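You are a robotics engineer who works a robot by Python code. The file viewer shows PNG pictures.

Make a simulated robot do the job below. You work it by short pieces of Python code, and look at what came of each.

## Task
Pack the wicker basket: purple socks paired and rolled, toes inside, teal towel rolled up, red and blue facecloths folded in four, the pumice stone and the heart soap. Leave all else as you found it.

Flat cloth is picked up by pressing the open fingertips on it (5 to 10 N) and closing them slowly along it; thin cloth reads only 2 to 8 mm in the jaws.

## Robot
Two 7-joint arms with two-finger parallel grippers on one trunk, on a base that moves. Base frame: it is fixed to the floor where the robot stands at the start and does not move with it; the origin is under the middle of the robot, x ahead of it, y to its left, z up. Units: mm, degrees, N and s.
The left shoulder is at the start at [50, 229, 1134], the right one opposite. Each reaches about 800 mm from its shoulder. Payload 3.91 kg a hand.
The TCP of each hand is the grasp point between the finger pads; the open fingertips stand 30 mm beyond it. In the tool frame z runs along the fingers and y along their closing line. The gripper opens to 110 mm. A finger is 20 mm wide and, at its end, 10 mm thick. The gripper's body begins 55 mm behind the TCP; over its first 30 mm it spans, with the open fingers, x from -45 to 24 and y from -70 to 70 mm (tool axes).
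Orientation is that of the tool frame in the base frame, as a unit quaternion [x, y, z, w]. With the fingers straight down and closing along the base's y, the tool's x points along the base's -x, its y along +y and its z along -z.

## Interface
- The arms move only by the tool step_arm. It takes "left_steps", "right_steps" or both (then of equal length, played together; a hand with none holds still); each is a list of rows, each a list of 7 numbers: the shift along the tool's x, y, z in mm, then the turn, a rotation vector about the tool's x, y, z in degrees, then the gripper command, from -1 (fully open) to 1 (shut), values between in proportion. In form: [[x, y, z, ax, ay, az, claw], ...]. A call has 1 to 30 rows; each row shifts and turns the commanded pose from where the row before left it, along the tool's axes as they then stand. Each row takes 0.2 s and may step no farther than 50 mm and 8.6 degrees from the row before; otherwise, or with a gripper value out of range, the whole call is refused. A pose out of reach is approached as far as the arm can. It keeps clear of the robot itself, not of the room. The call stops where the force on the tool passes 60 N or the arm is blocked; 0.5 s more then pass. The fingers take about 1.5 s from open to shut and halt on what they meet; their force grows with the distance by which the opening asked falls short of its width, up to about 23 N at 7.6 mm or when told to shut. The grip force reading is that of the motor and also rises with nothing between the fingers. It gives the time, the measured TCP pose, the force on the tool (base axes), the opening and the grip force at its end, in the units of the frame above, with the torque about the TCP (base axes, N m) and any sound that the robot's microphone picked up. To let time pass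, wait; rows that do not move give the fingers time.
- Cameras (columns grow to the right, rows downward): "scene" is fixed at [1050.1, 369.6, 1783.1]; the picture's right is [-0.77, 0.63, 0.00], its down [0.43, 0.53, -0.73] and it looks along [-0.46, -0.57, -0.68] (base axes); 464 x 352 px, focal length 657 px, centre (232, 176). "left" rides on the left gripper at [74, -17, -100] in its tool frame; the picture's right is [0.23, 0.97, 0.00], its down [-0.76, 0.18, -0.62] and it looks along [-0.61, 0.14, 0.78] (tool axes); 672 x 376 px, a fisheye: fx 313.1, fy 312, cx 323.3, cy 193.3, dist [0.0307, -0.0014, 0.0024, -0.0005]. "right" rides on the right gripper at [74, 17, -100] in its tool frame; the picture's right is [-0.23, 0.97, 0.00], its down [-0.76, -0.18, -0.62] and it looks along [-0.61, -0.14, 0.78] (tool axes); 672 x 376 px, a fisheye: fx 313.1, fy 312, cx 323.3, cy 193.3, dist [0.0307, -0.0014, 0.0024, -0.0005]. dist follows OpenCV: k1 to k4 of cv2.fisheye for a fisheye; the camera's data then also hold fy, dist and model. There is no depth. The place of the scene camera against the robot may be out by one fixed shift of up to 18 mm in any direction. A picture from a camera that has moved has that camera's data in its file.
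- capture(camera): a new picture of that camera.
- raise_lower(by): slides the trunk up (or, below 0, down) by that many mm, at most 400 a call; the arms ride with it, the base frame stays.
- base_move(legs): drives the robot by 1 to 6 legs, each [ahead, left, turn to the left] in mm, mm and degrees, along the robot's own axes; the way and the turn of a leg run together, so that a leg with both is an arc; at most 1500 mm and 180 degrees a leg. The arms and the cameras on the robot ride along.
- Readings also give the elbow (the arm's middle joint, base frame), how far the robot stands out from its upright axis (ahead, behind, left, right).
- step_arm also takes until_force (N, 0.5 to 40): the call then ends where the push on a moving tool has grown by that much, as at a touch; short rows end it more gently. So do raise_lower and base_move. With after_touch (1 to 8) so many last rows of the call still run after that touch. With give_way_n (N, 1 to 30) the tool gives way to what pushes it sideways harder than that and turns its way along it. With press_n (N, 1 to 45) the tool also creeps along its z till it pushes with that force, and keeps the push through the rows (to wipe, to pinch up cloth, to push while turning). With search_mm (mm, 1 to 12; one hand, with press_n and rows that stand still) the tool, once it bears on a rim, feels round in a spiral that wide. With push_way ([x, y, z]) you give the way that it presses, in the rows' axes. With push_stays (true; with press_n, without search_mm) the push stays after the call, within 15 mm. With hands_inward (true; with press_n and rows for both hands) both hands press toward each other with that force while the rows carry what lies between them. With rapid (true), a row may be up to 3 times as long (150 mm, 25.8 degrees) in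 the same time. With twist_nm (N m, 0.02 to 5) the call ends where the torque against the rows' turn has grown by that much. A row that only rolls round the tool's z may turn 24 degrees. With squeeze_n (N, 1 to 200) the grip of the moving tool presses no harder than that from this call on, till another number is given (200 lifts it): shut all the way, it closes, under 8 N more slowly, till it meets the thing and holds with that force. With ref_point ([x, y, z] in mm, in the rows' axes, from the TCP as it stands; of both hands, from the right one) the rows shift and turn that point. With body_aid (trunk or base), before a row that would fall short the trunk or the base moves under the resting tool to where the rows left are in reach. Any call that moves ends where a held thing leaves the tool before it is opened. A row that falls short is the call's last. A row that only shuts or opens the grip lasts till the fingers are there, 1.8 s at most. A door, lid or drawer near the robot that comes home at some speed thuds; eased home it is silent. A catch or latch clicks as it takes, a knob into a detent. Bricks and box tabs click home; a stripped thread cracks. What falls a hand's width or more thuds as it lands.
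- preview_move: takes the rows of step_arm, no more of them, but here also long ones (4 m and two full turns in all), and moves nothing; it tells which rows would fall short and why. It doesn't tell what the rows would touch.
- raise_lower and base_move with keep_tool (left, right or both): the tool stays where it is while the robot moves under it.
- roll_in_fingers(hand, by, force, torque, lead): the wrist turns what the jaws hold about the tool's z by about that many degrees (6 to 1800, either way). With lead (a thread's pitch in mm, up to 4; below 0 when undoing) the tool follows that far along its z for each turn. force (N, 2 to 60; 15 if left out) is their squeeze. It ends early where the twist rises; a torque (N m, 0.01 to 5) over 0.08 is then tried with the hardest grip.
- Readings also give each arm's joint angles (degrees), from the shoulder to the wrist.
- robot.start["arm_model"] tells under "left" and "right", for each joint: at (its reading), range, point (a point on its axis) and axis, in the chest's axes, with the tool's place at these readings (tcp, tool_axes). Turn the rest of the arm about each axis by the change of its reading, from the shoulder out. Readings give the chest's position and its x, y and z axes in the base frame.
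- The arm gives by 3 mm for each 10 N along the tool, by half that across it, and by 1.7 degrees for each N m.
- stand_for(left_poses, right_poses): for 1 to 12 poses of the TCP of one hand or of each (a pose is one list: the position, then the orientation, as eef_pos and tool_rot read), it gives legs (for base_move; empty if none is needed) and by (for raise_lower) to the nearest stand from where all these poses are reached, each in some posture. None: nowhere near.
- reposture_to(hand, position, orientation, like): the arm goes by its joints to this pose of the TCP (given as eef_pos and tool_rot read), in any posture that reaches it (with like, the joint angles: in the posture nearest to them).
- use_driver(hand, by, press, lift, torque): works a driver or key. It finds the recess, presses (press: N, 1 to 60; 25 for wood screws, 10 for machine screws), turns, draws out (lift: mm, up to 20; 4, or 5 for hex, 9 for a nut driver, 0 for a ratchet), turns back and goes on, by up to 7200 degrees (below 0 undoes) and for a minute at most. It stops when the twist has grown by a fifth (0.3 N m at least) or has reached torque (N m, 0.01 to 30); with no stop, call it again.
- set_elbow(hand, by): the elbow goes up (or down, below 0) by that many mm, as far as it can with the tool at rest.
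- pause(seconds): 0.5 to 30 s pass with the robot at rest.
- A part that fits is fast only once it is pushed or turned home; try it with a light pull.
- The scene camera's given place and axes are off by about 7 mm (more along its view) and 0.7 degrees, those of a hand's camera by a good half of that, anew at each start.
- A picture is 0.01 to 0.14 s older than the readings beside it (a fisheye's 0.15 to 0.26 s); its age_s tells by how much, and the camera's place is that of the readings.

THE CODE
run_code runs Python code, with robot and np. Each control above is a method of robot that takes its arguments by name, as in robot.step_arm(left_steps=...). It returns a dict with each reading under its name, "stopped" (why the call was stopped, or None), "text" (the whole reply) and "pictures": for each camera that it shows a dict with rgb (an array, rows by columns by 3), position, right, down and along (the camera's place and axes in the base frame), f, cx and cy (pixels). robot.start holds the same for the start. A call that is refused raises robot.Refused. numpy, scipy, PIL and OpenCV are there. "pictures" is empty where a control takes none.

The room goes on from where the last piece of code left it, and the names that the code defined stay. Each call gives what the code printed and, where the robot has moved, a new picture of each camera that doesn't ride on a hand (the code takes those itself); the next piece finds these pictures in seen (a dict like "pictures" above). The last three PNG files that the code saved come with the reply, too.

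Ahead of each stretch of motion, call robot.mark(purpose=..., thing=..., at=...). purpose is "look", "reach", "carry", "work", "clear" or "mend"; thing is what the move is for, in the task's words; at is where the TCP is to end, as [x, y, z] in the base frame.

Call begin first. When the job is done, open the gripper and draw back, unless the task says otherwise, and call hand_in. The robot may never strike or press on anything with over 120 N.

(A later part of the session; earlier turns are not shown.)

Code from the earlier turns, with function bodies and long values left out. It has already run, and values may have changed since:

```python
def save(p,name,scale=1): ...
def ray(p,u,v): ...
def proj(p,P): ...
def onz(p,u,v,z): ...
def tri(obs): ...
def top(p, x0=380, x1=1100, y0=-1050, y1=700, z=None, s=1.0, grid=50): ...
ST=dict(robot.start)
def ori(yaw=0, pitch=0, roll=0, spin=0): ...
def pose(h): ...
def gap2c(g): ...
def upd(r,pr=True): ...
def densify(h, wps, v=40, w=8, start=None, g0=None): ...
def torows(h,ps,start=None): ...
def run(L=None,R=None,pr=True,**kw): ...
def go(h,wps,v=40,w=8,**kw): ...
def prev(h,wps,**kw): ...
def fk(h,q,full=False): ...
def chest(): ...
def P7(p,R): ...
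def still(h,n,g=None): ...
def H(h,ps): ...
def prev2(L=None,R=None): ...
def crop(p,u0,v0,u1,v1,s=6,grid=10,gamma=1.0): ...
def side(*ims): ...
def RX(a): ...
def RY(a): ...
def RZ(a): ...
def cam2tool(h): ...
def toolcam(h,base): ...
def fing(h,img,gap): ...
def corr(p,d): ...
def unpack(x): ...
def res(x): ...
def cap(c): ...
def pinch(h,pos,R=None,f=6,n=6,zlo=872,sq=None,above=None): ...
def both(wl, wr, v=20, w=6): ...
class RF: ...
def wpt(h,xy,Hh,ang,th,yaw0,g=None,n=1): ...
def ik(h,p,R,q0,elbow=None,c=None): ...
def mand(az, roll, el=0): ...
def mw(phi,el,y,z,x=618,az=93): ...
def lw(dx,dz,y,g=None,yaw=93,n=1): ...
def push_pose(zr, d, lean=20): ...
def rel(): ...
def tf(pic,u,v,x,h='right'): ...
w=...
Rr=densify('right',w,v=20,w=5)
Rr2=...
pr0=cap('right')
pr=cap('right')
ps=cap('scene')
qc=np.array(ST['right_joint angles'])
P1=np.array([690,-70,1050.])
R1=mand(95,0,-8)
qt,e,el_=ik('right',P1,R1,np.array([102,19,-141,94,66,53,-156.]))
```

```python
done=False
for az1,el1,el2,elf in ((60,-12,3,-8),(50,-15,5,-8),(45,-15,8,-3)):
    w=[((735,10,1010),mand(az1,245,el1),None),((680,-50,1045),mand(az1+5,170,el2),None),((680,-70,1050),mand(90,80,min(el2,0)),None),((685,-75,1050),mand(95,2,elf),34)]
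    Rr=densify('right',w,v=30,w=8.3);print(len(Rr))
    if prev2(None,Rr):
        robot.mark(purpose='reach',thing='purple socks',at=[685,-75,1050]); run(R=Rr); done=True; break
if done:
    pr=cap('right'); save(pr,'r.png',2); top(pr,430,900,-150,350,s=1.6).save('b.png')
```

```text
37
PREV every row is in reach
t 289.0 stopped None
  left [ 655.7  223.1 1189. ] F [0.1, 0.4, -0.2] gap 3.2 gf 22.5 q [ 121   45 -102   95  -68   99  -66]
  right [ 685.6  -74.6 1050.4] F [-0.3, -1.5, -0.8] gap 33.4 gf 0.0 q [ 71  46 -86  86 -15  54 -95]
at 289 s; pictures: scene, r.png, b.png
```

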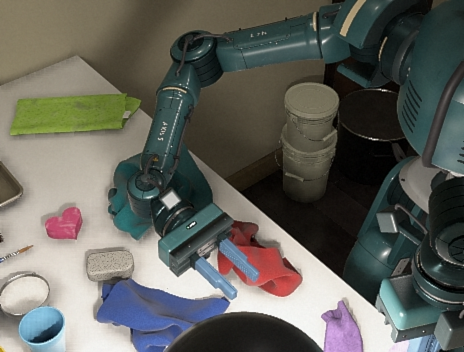

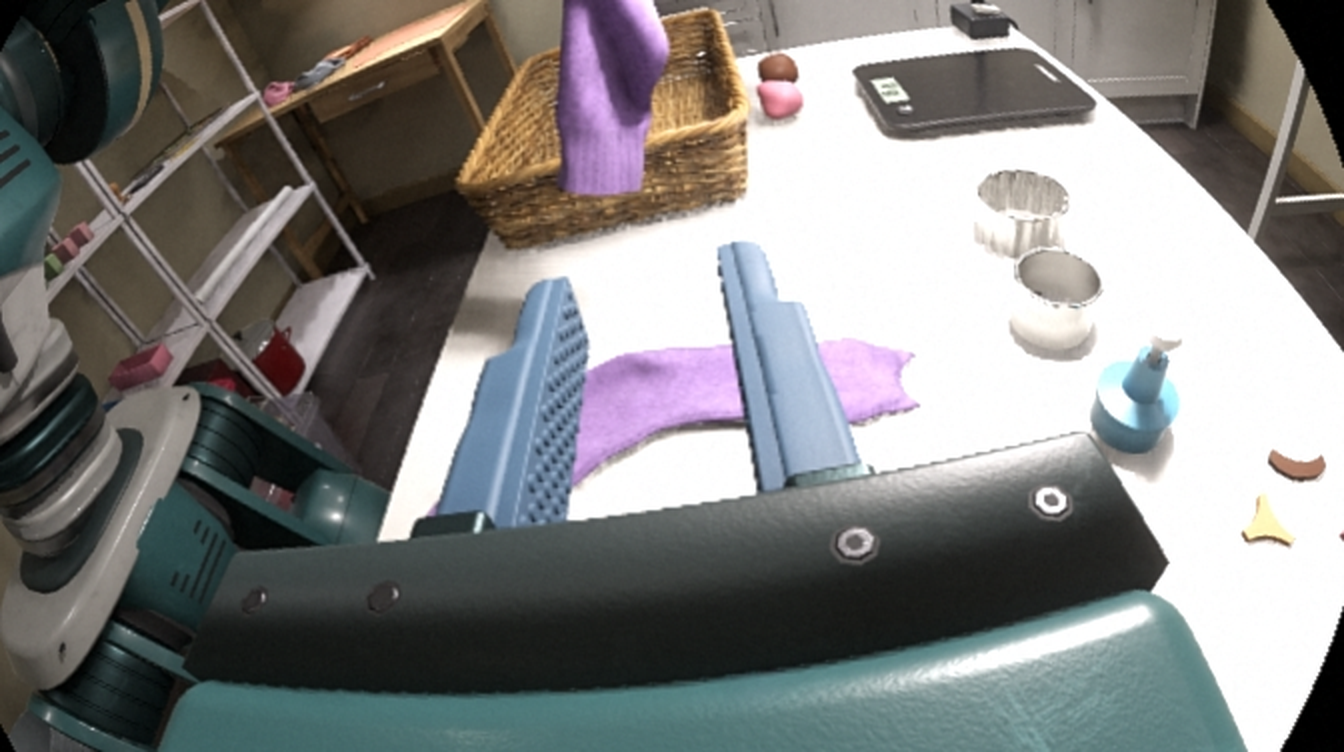

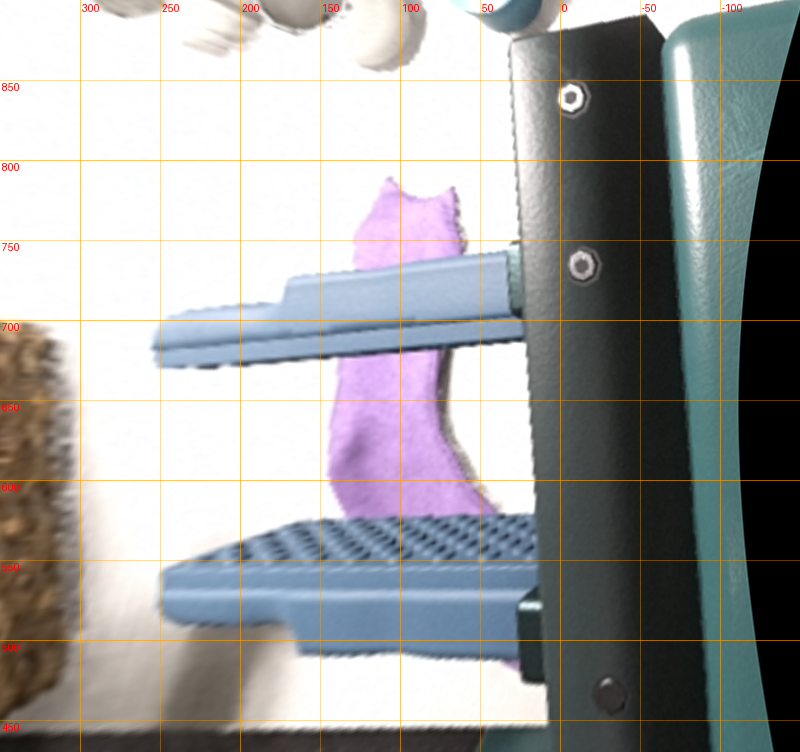

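```python
L=densify('left',[((590,130,1180),ori(78),None),((525,50,1160),ori(90),None,8)],v=22,w=5)
robot.mark(purpose='carry',thing='purple socks',at=[525,50,1160])
if prev2(L): run(L=L+[L[-1]]*3)
pl=cap('left'); pr=cap('right'); ps=cap('scene')
save(pl,'l.png',2); save(pr,'r.png',2); save(ps,'s.png',2)
```

```text
PREV every row is in reach
t 292.5 stopped None
  left [ 525.3   50.1 1159.8] F [0.5, 0.2, -0.4] gap 3.2 gf 23.2 q [ 126   26 -100  116  -58   83   -5]
  right [ 685.6  -74.3 1050.2] F [-0.1, -1.5, -0.8] gap 33.4 gf 0.0 q [ 71  46 -86  85 -15  54 -95]
at 293 s; pictures: scene, l.png, r.png, s.png
```

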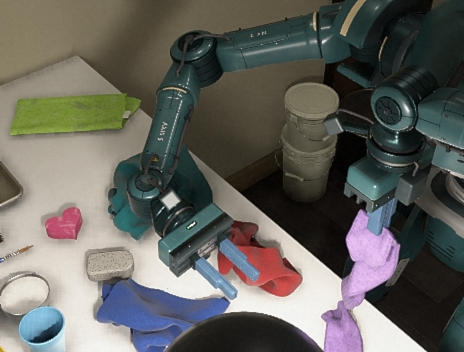

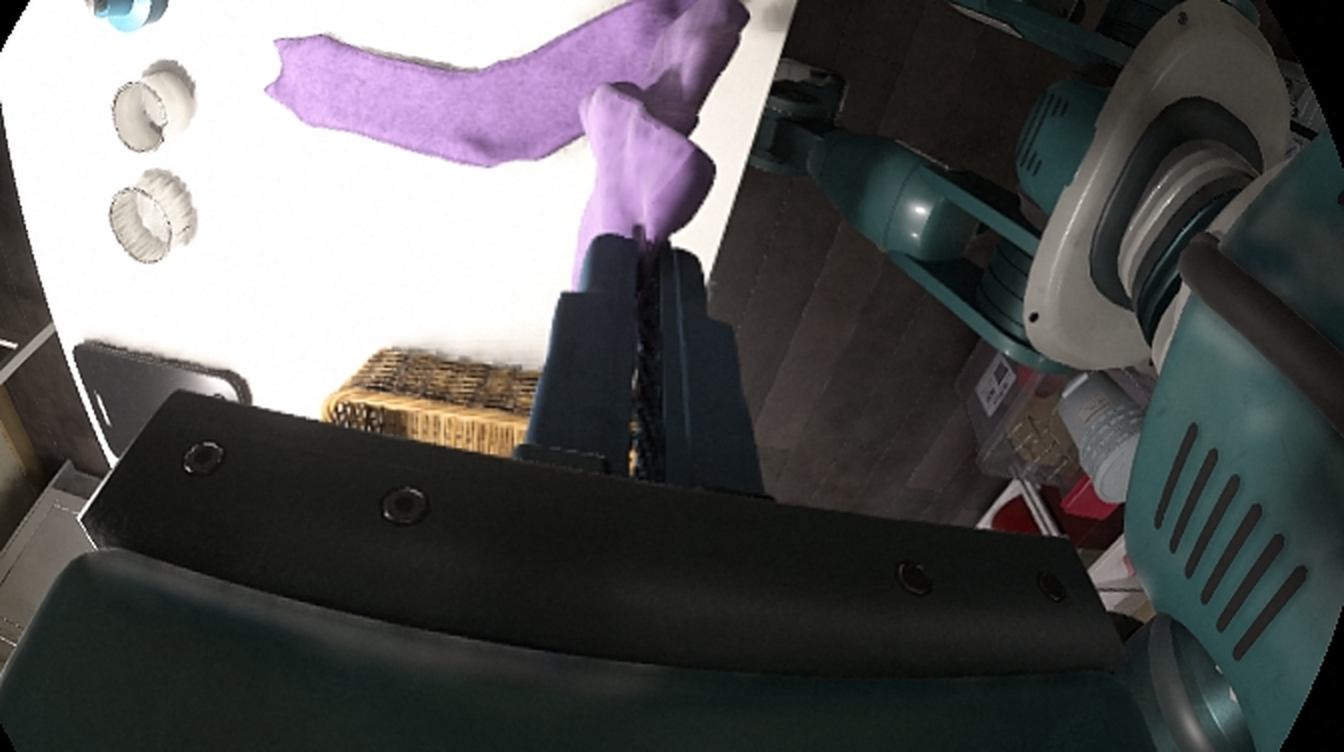

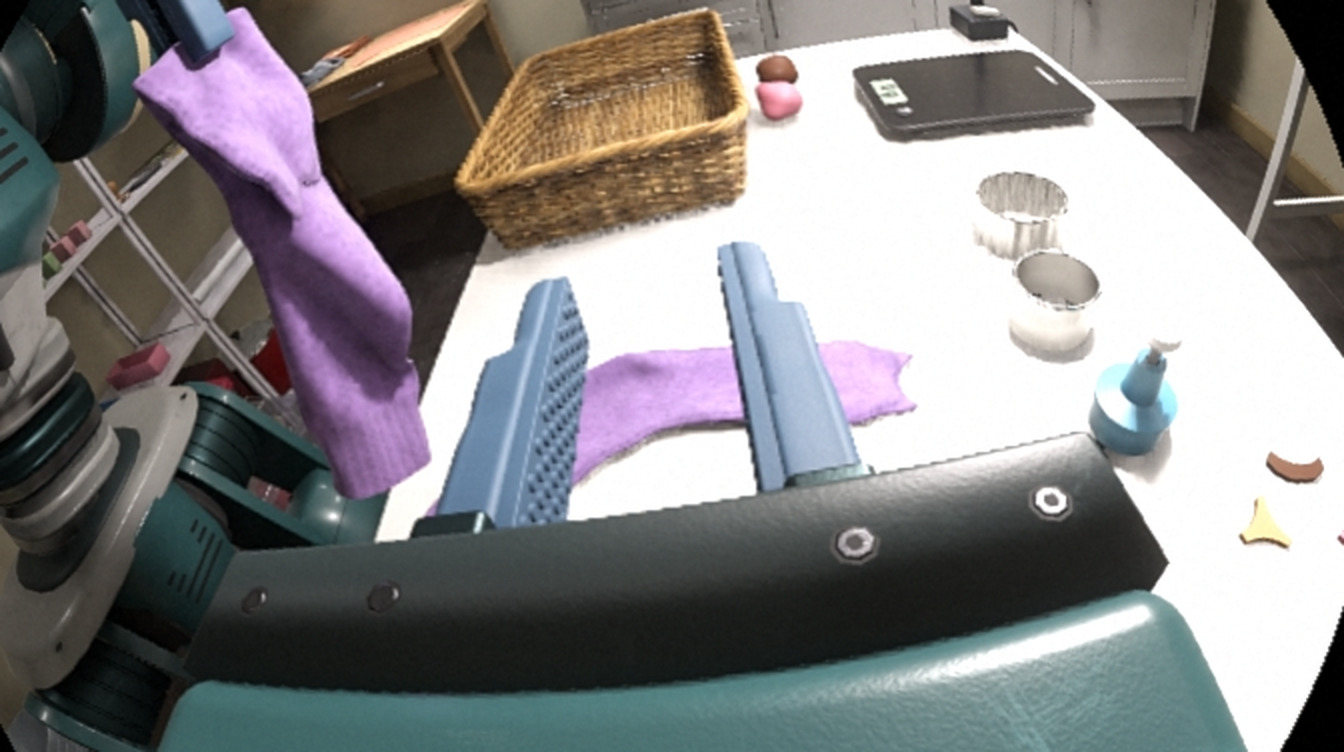

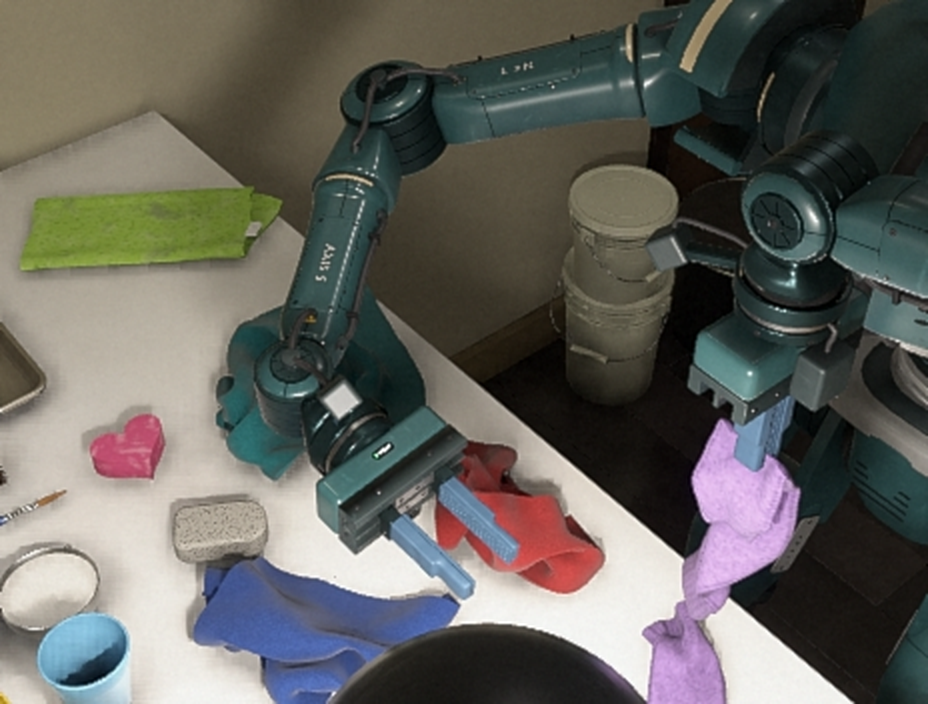

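```python
side(top(pl,430,850,-100,250,z=856,s=2),top(ps,430,850,-150,200,z=856,s=2)).save('a.png')
crop(ps,310,200,410,352,6,10,1).save('b.png')
for a,b in (((172,247),(339,304)),((215,228),(353,309)),((172,247),(353,309)),((215,228),(339,304)),((205,155),(397,262))):
    print(tri([(pr,*a),(ps,*b)]))
print(tri([(pr,172,247),(pl,372,5)]))
```

```text
(array([511.7,  -8.4, 925.8]), [21.3, 21.3])
(array([521.8,  21.7, 916.7]), [2.0, 2.0])
(array([490.5,   5.2, 907.1]), [20.9, 20.9])
(array([539.5,   7.1, 933.6]), [0.4, 0.4])
(array([ 506.5,   57.7, 1005.4]), [38.1, 38.1])
(array([489.4,  -7.6, 930.8]), [2.9, 2.9])
at 293 s; pictures: a.png, b.png
```

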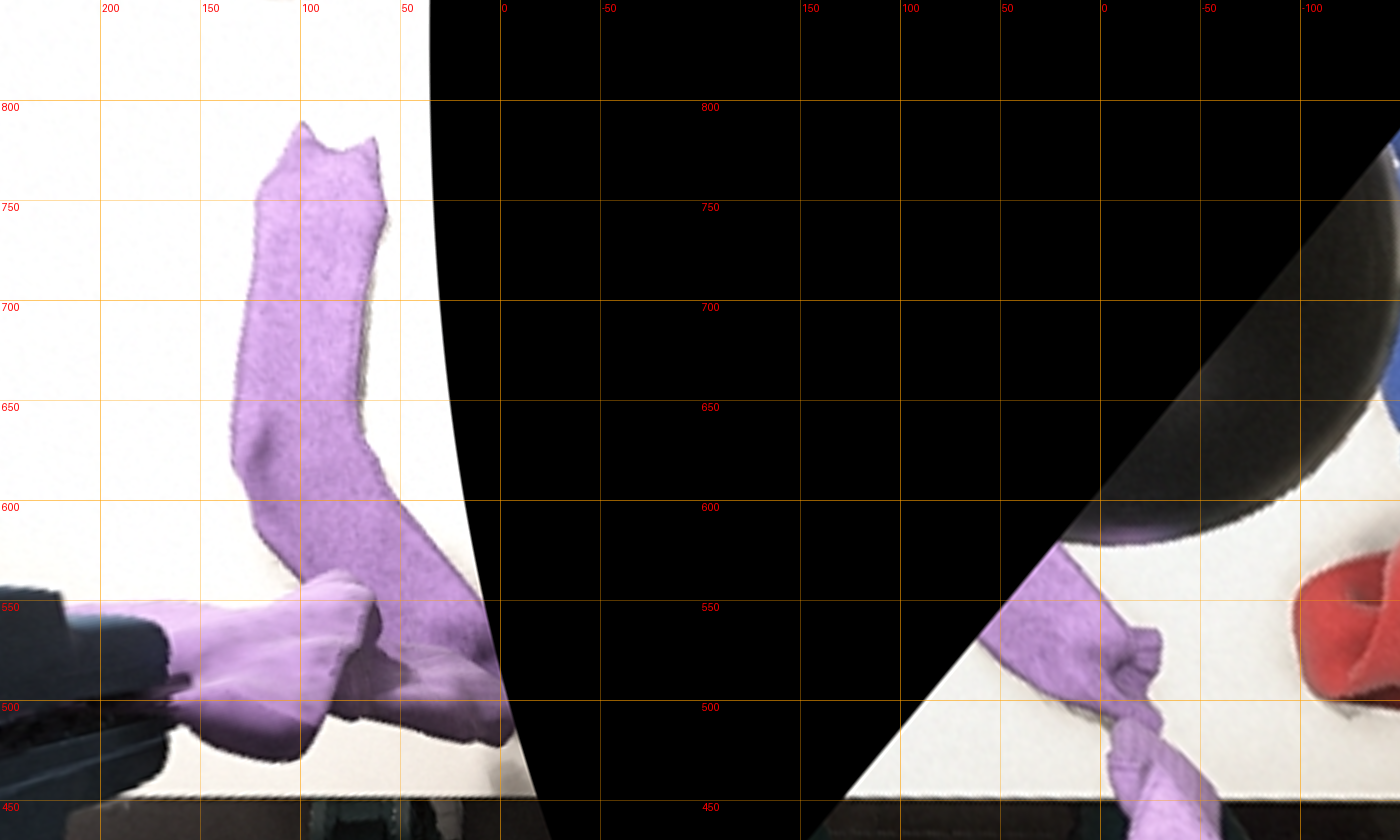

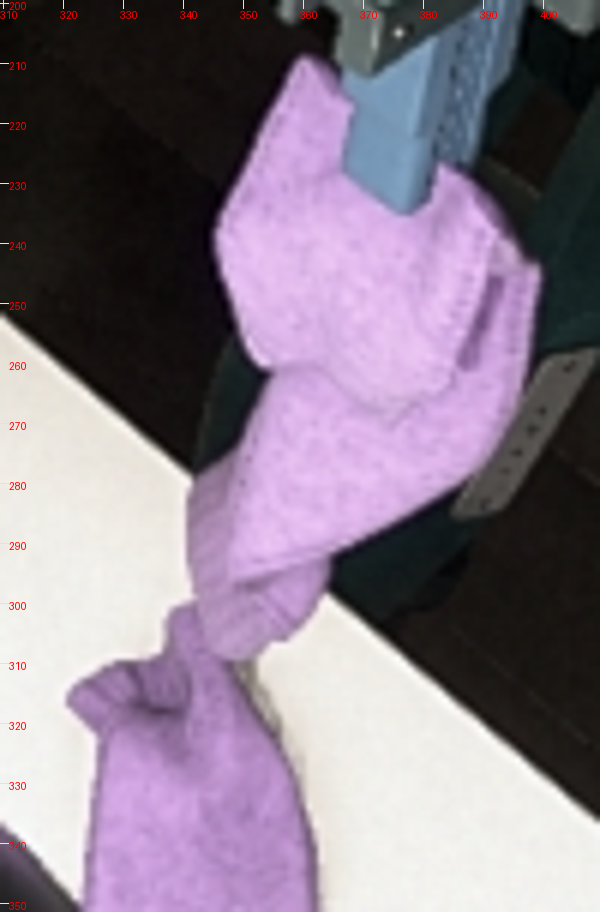

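```python
fl=RF('left',(688,98),-7,83)
w=[((497,42,1150),ori(148),None,9),((502,45,1108),ori(148),None,3),((535,68,1064),ori(138),None),((588,97,1015),ori(112),None),fl.wp(-25,100,-18),fl.wp(20,76,-34)]
L=densify('left',w,v=18,w=7)
robot.mark(purpose='carry',thing='purple socks',at=list(L[-1][0].round()))
if prev2(L): run(L=L)
pl=cap('left'); pr=cap('right'); ps=cap('scene')
save(pl,'l.png',2); save(pr,'r.png',2); save(ps,'s.png',2)
```

```text
PREV every row is in reach
t 299.0 stopped None
  left [691.3  98.  951.9] F [-0.2, 0.3, -0.5] gap 3.2 gf 22.9 q [ 106   27 -128  113 -130   54    8]
  right [ 685.6  -74.4 1050.4] F [-0.2, -1.2, -0.6] gap 33.4 gf 0.1 q [ 71  46 -86  86 -15  54 -95]
at 299 s; pictures: scene, l.png, r.png, s.png
```

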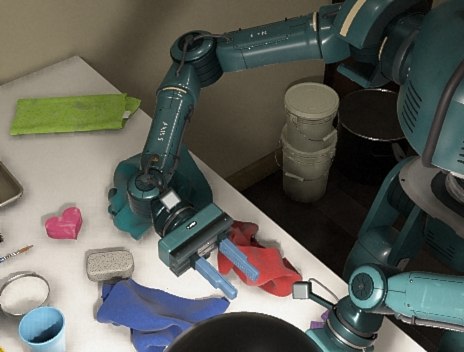

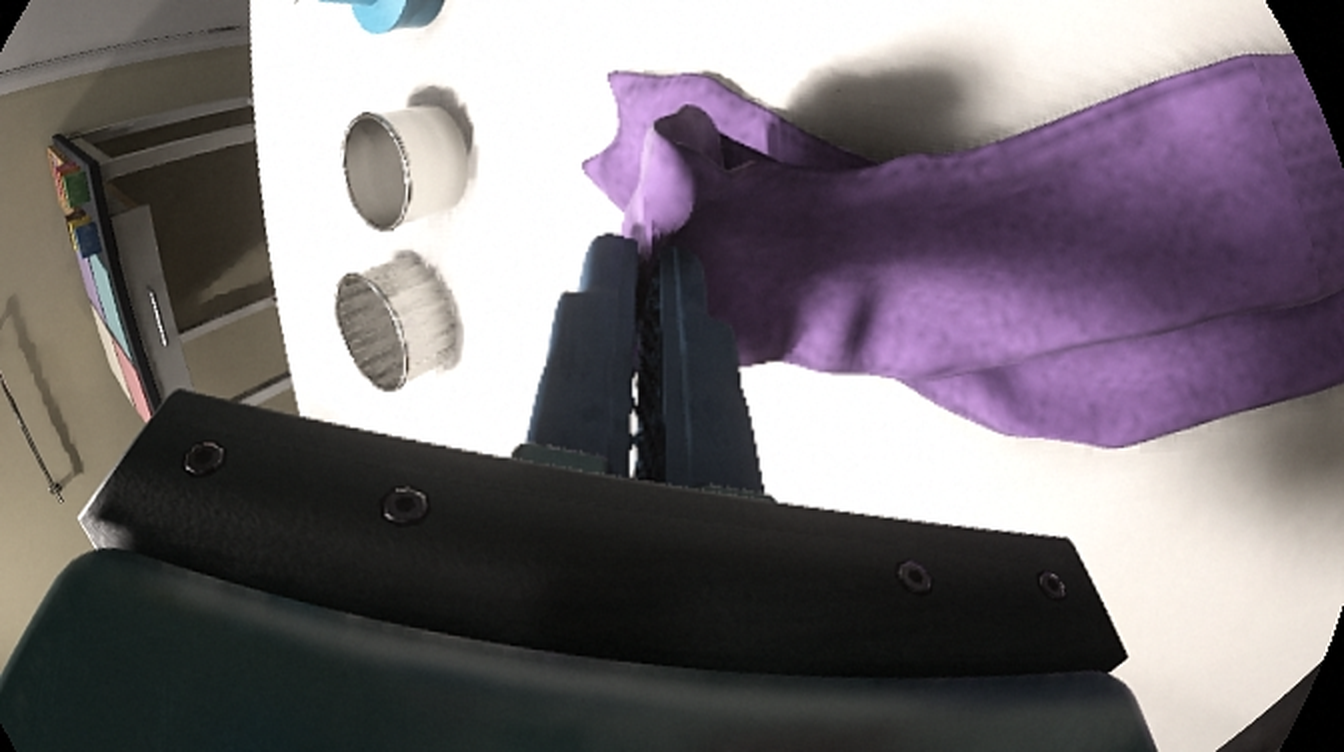

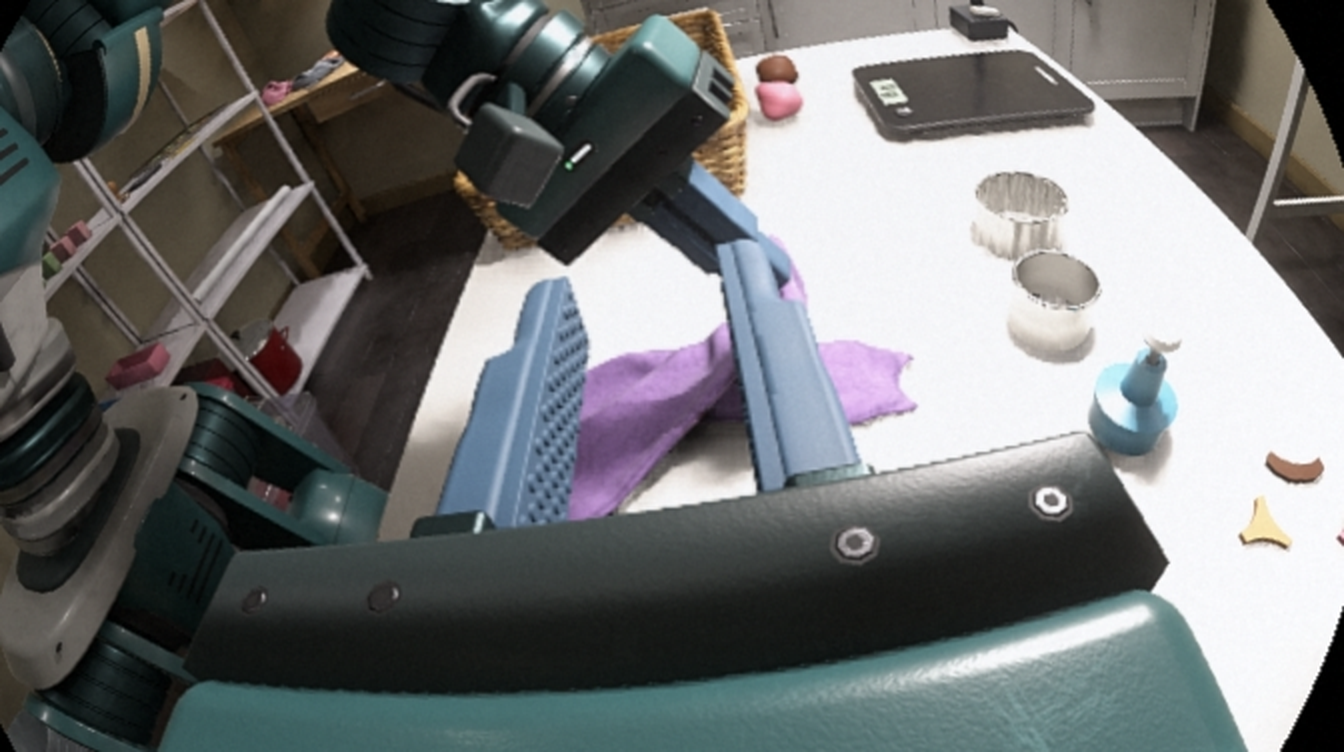

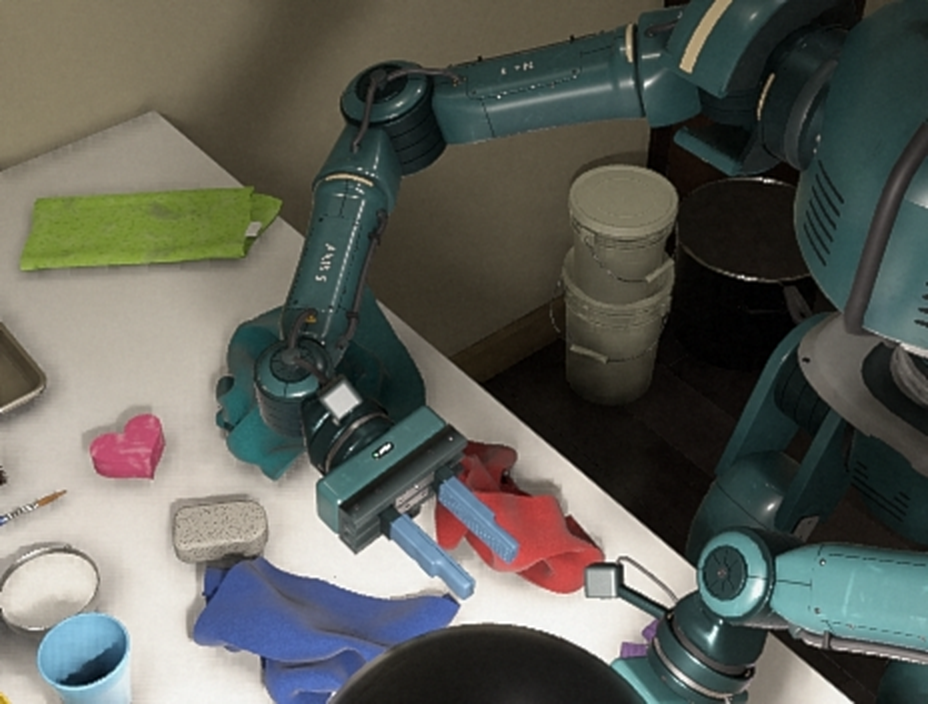

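```python
side(top(pl,430,850,-100,250,z=857,s=2),top(pr,430,850,-100,250,z=857,s=2)).save('a.png')
crop(pl,280,20,500,210,5,10,0.6).save('b.png')
```

```text
at 299 s; pictures: a.png, b.png
```

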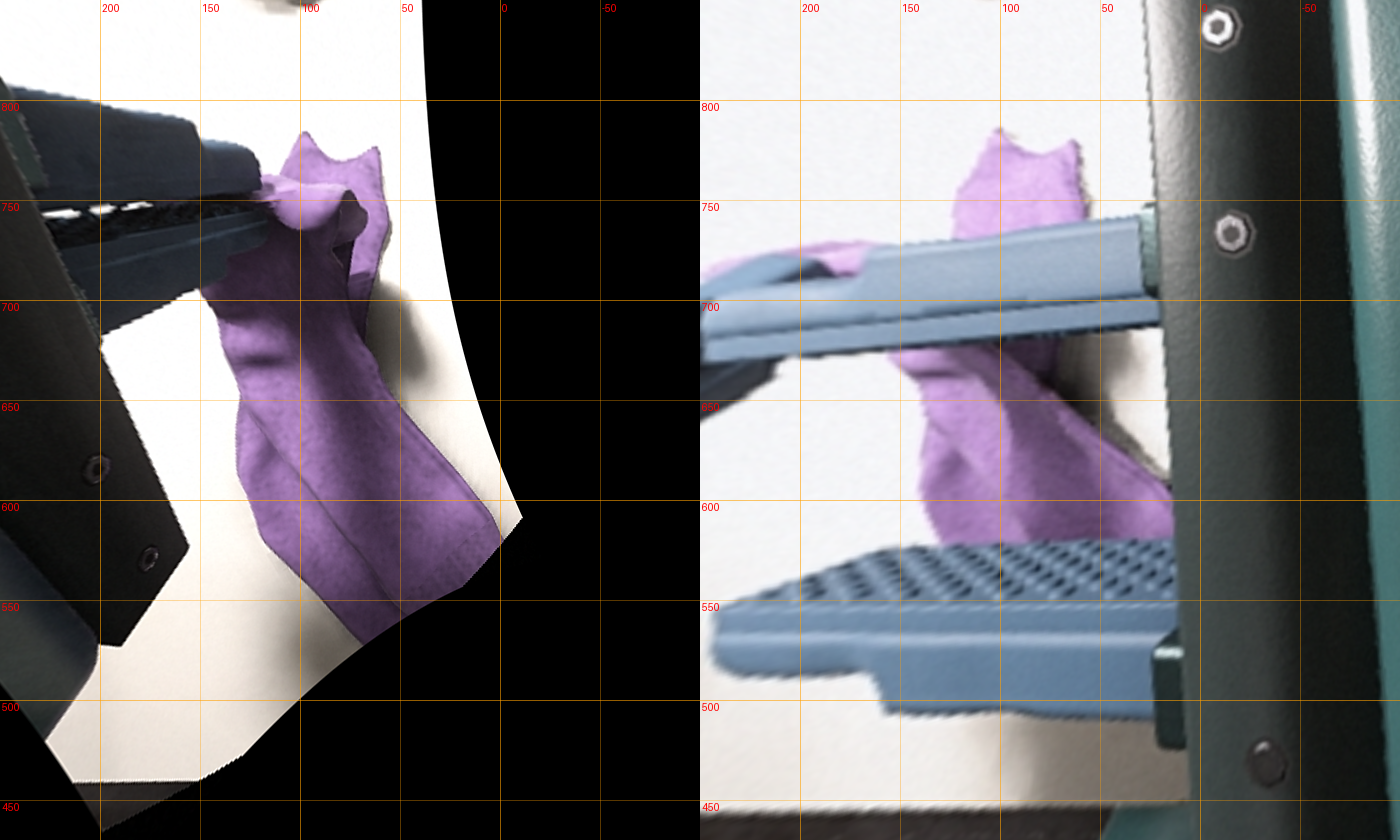

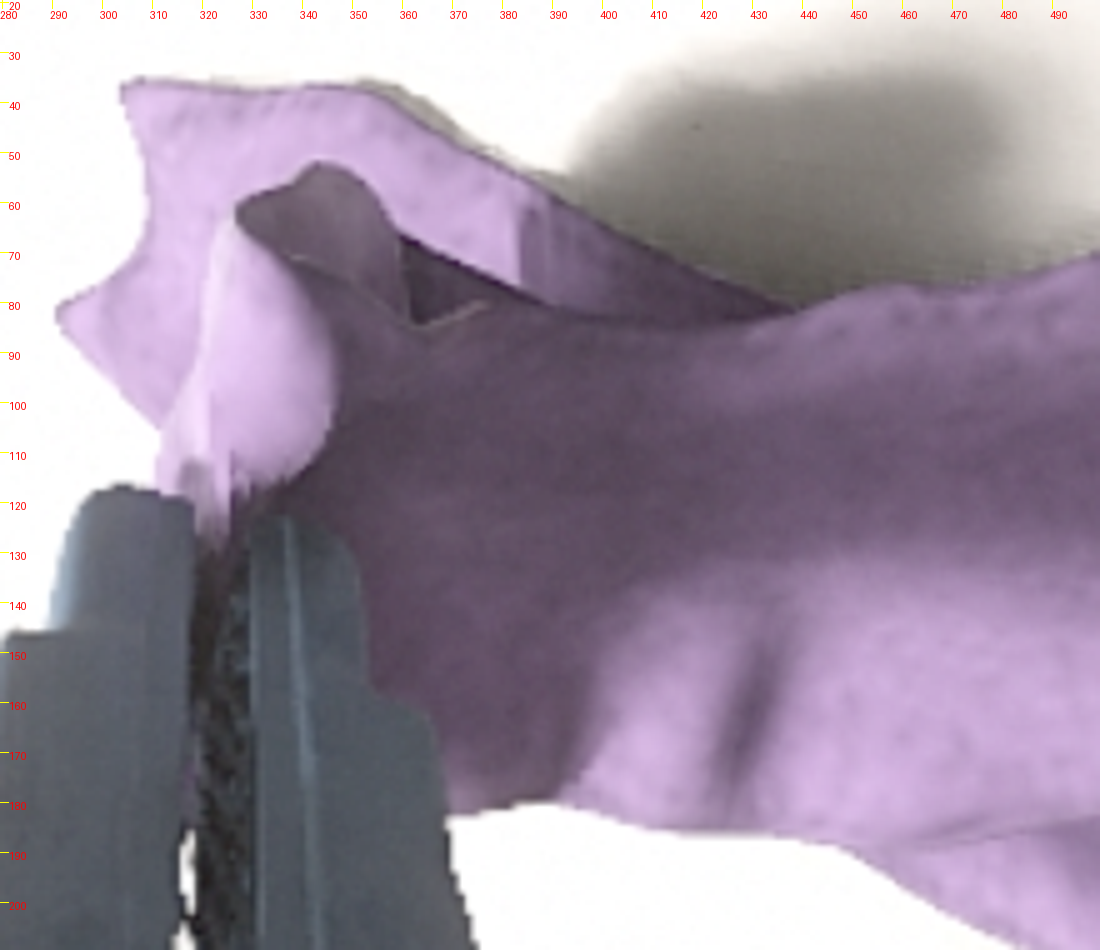

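```python
w=[((640,98,1010),ori(95,0,0),None),((560,80,1090),ori(125),None),((497,42,1150),ori(148),None,5),((497,42,1140),ori(148),None,3),((500,43,1108),ori(148),None,3),((530,66,1064),ori(138),None)]
L=densify('left',w,v=22,w=7)
robot.mark(purpose='mend',thing='purple socks',at=[530,66,1064])
if prev2(L): run(L=L)
pl=cap('left'); pr=cap('right'); ps=cap('scene')
save(pl,'l.png',2); side(crop(ps,300,230,410,352,5,10,1),crop(pr,130,100,330,290,3,20,1)).save('b.png'); side(top(pl,430,850,-100,250,z=857,s=2),top(ps,430,850,-150,200,z=857,s=2)).save('a.png')
```

```text
PREV every row is in reach
t 304.6 stopped None
  left [ 531.1   66.4 1063.6] F [0.1, 0.3, -0.1] gap 3.2 gf 23.2 q [ 123   26 -114  122  -68   68   44]
  right [ 685.7  -74.5 1050.3] F [-0.1, -1.3, -0.4] gap 33.4 gf 0.0 q [ 71  46 -86  85 -15  54 -95]
at 305 s; pictures: scene, l.png, b.png, a.png
```

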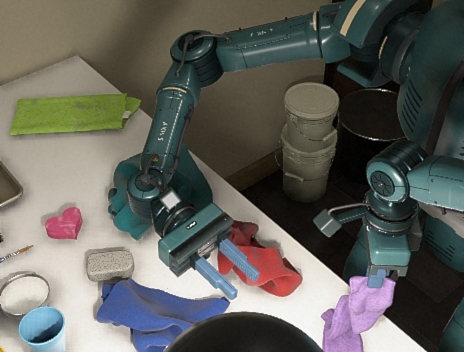

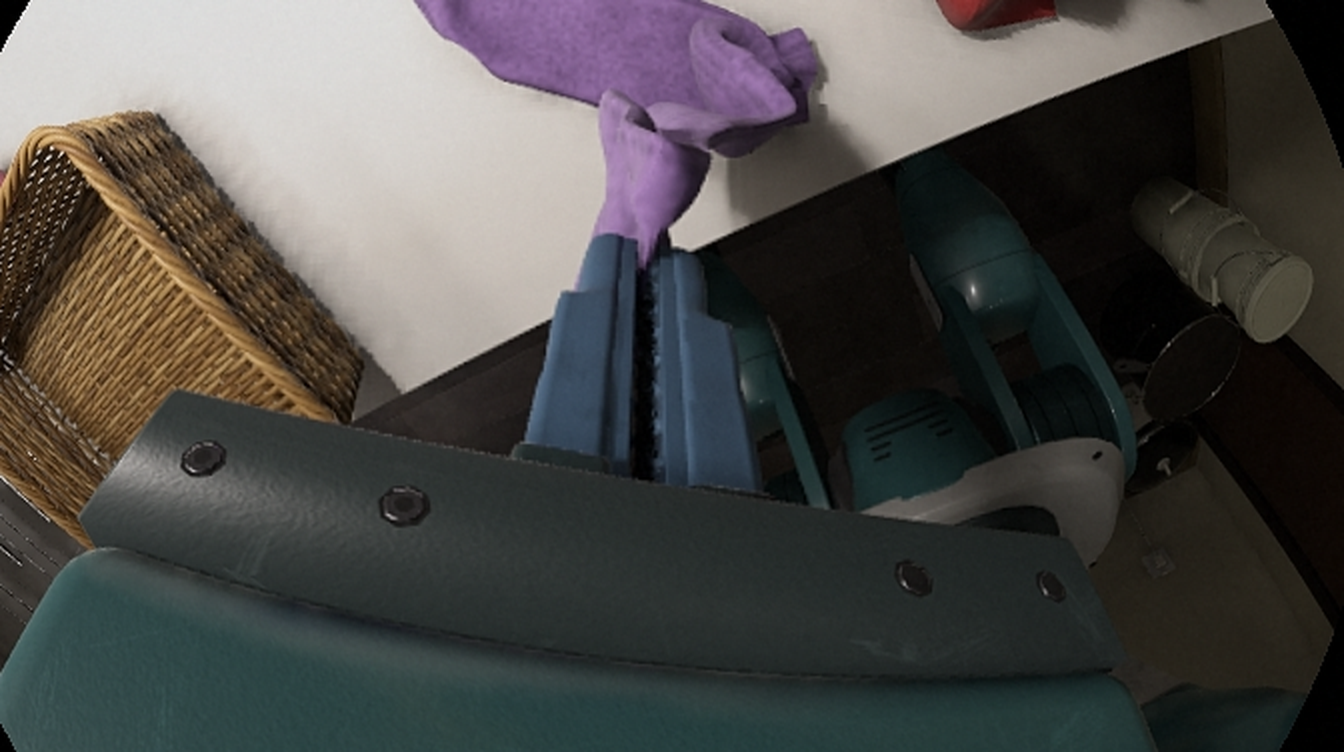

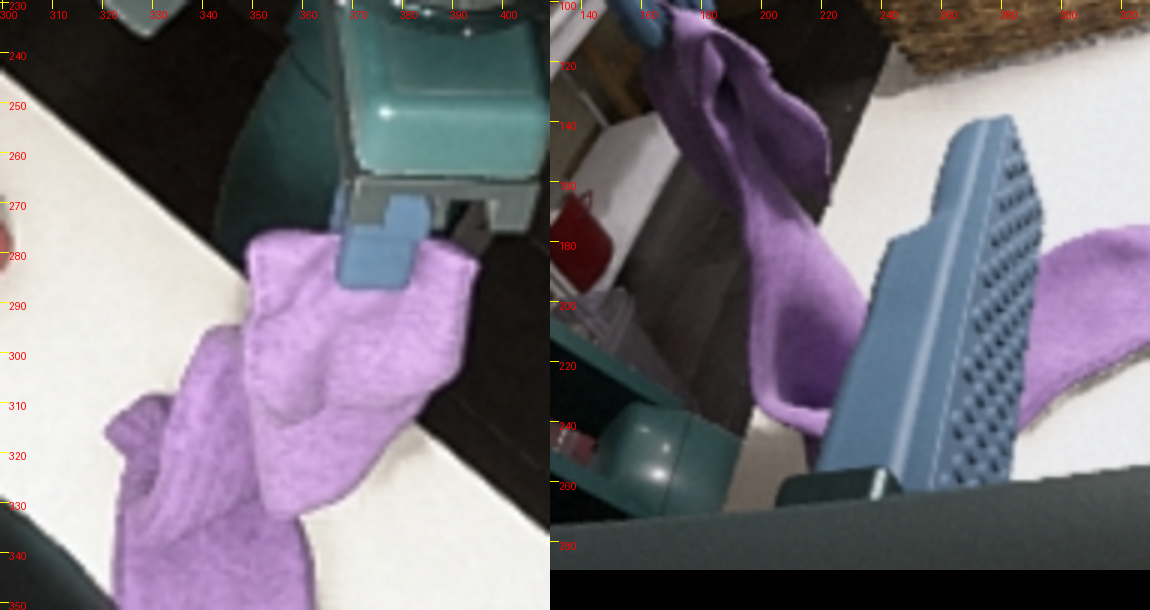

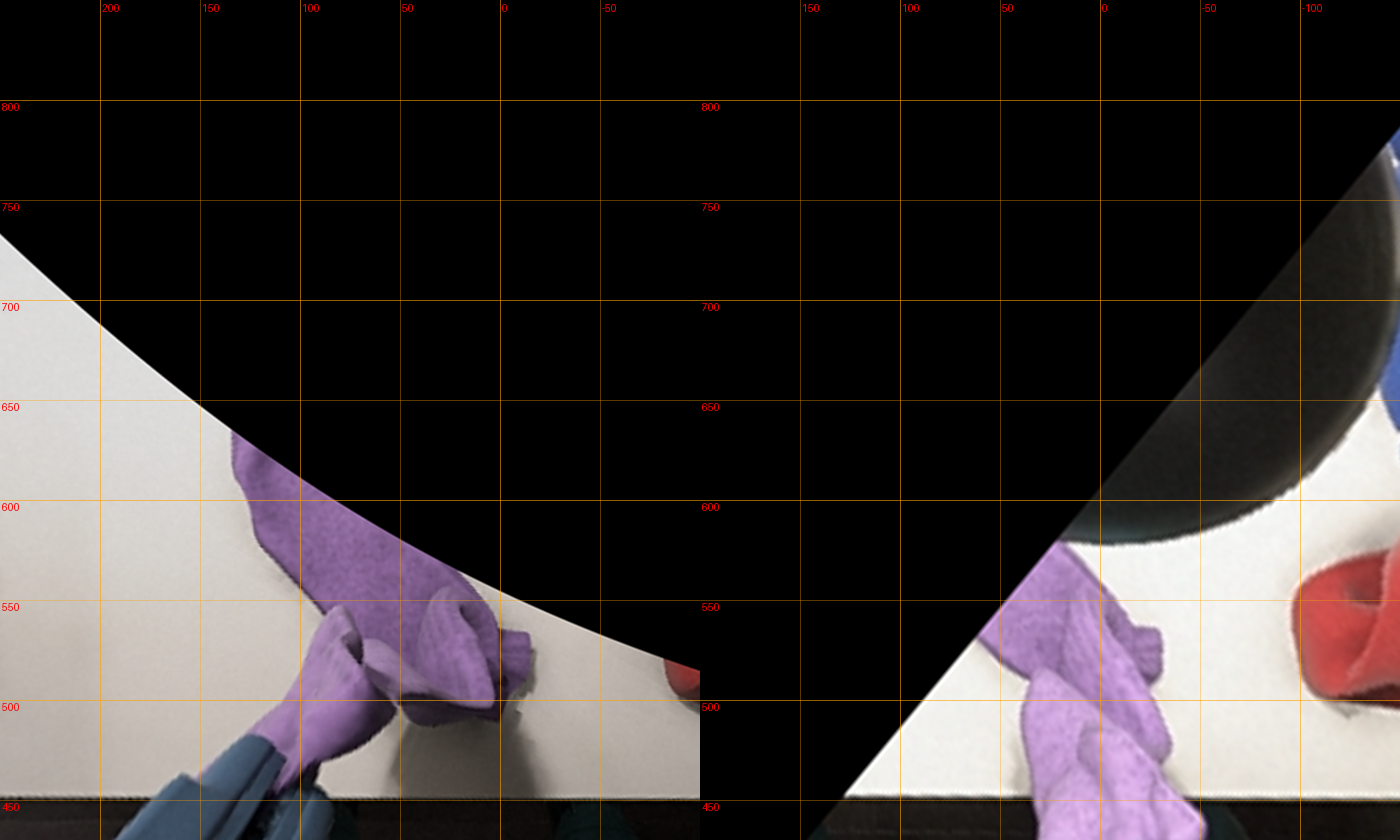

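```python
w=[((588,97,1025),ori(112),None),fl.wp(-20,112,-18),fl.wp(55,98,-30),fl.wp(92,90,-34,lat=-3),fl.wp(93,74,-34,lat=-3)]
L=densify('left',w,v=20,w=7)
robot.mark(purpose='carry',thing='purple socks',at=list(L[-1][0].round()))
if prev2(L): run(L=L)
pl=cap('left'); pr=cap('right'); ps=cap('scene')
save(pl,'l.png',2); save(pr,'r.png',2); side(top(pl,430,850,-100,250,z=857,s=2),top(pr,430,850,-100,250,z=857,s=2)).save('a.png')
```

```text
PREV every row is in reach
t 308.4 stopped None
  left [763.3  86.2 950.3] F [0.1, 0.2, -0.1] gap 3.2 gf 23.2 q [ 102   22 -125   95 -120   48   -5]
  right [ 685.7  -74.4 1050.2] F [-0.3, -1.0, -0.5] gap 33.4 gf 0.1 q [ 71  46 -86  85 -15  54 -95]
at 308 s; pictures: scene, l.png, r.png, a.png
```

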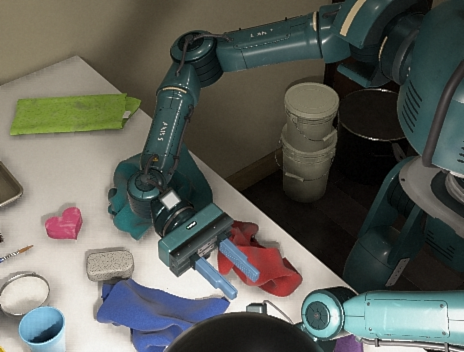

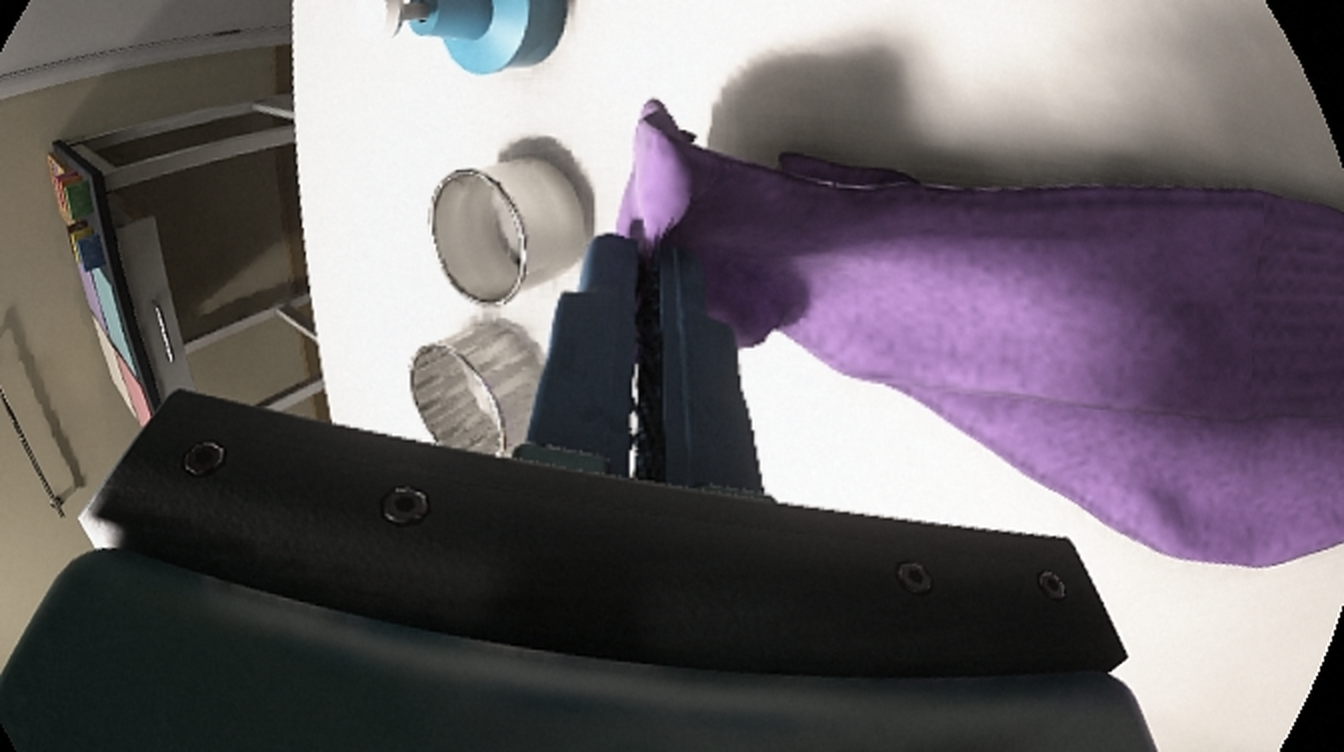

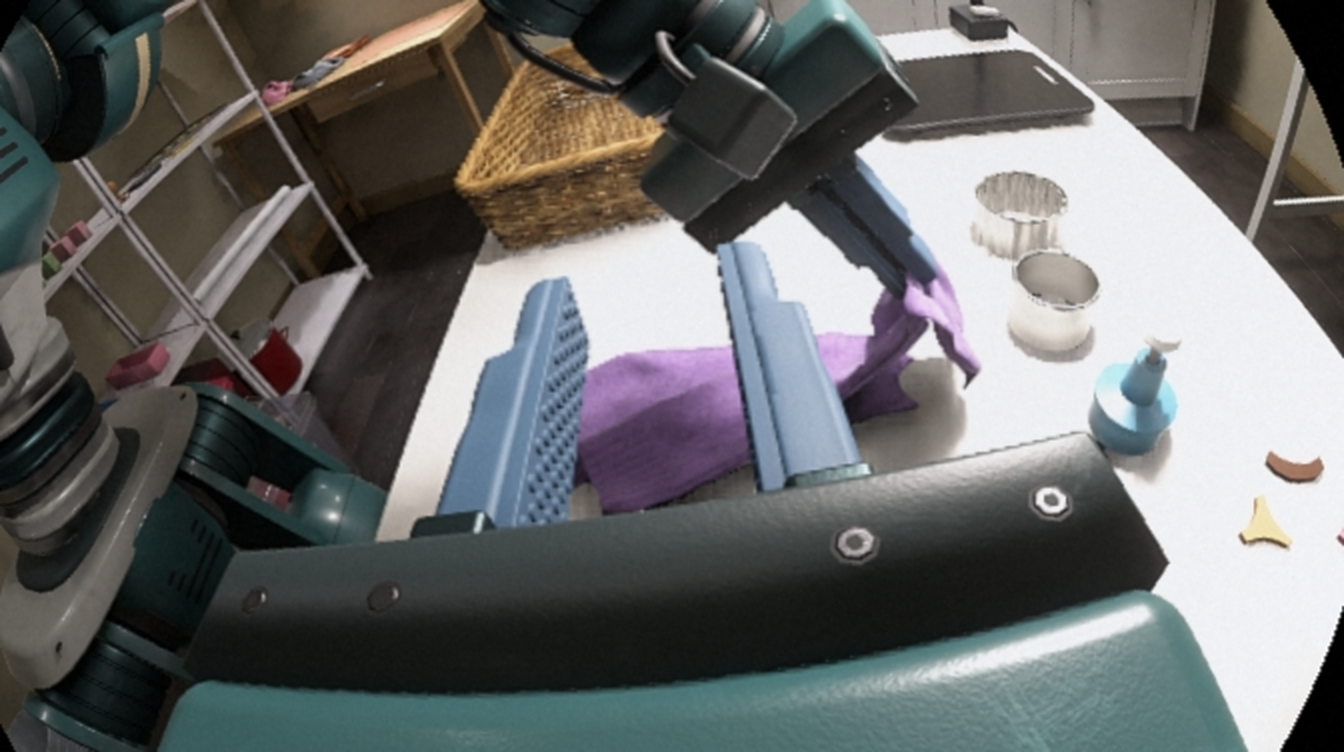

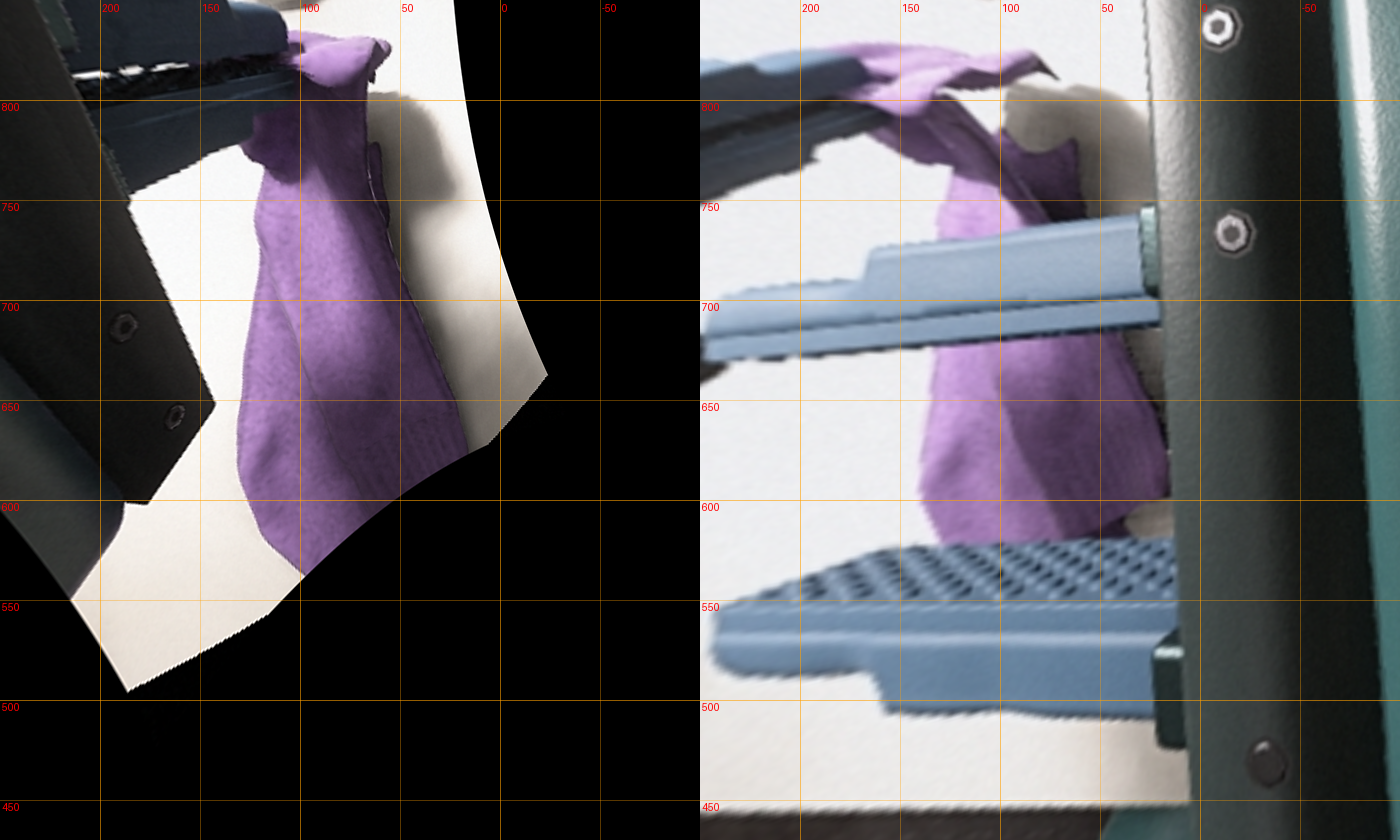

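```python
side(crop(pl,290,30,420,140,5,10,0.7),crop(pr,410,120,520,220,5,10,0.8)).save('a.png')
print(tri([(pl,348,68),(pr,482,194)]),tri([(pl,327,49),(pr,490,186)]),tri([(pl,327,49),(pr,466,160)]))
```

```text
(array([805.8,  62.4, 865.5]), [2.0, 2.0]) (array([807.5,  49.7, 891. ]), [2.7, 2.7]) (array([776.4,  41.4, 939.9]), [2.6, 2.6])
at 308 s; pictures: a.png
```

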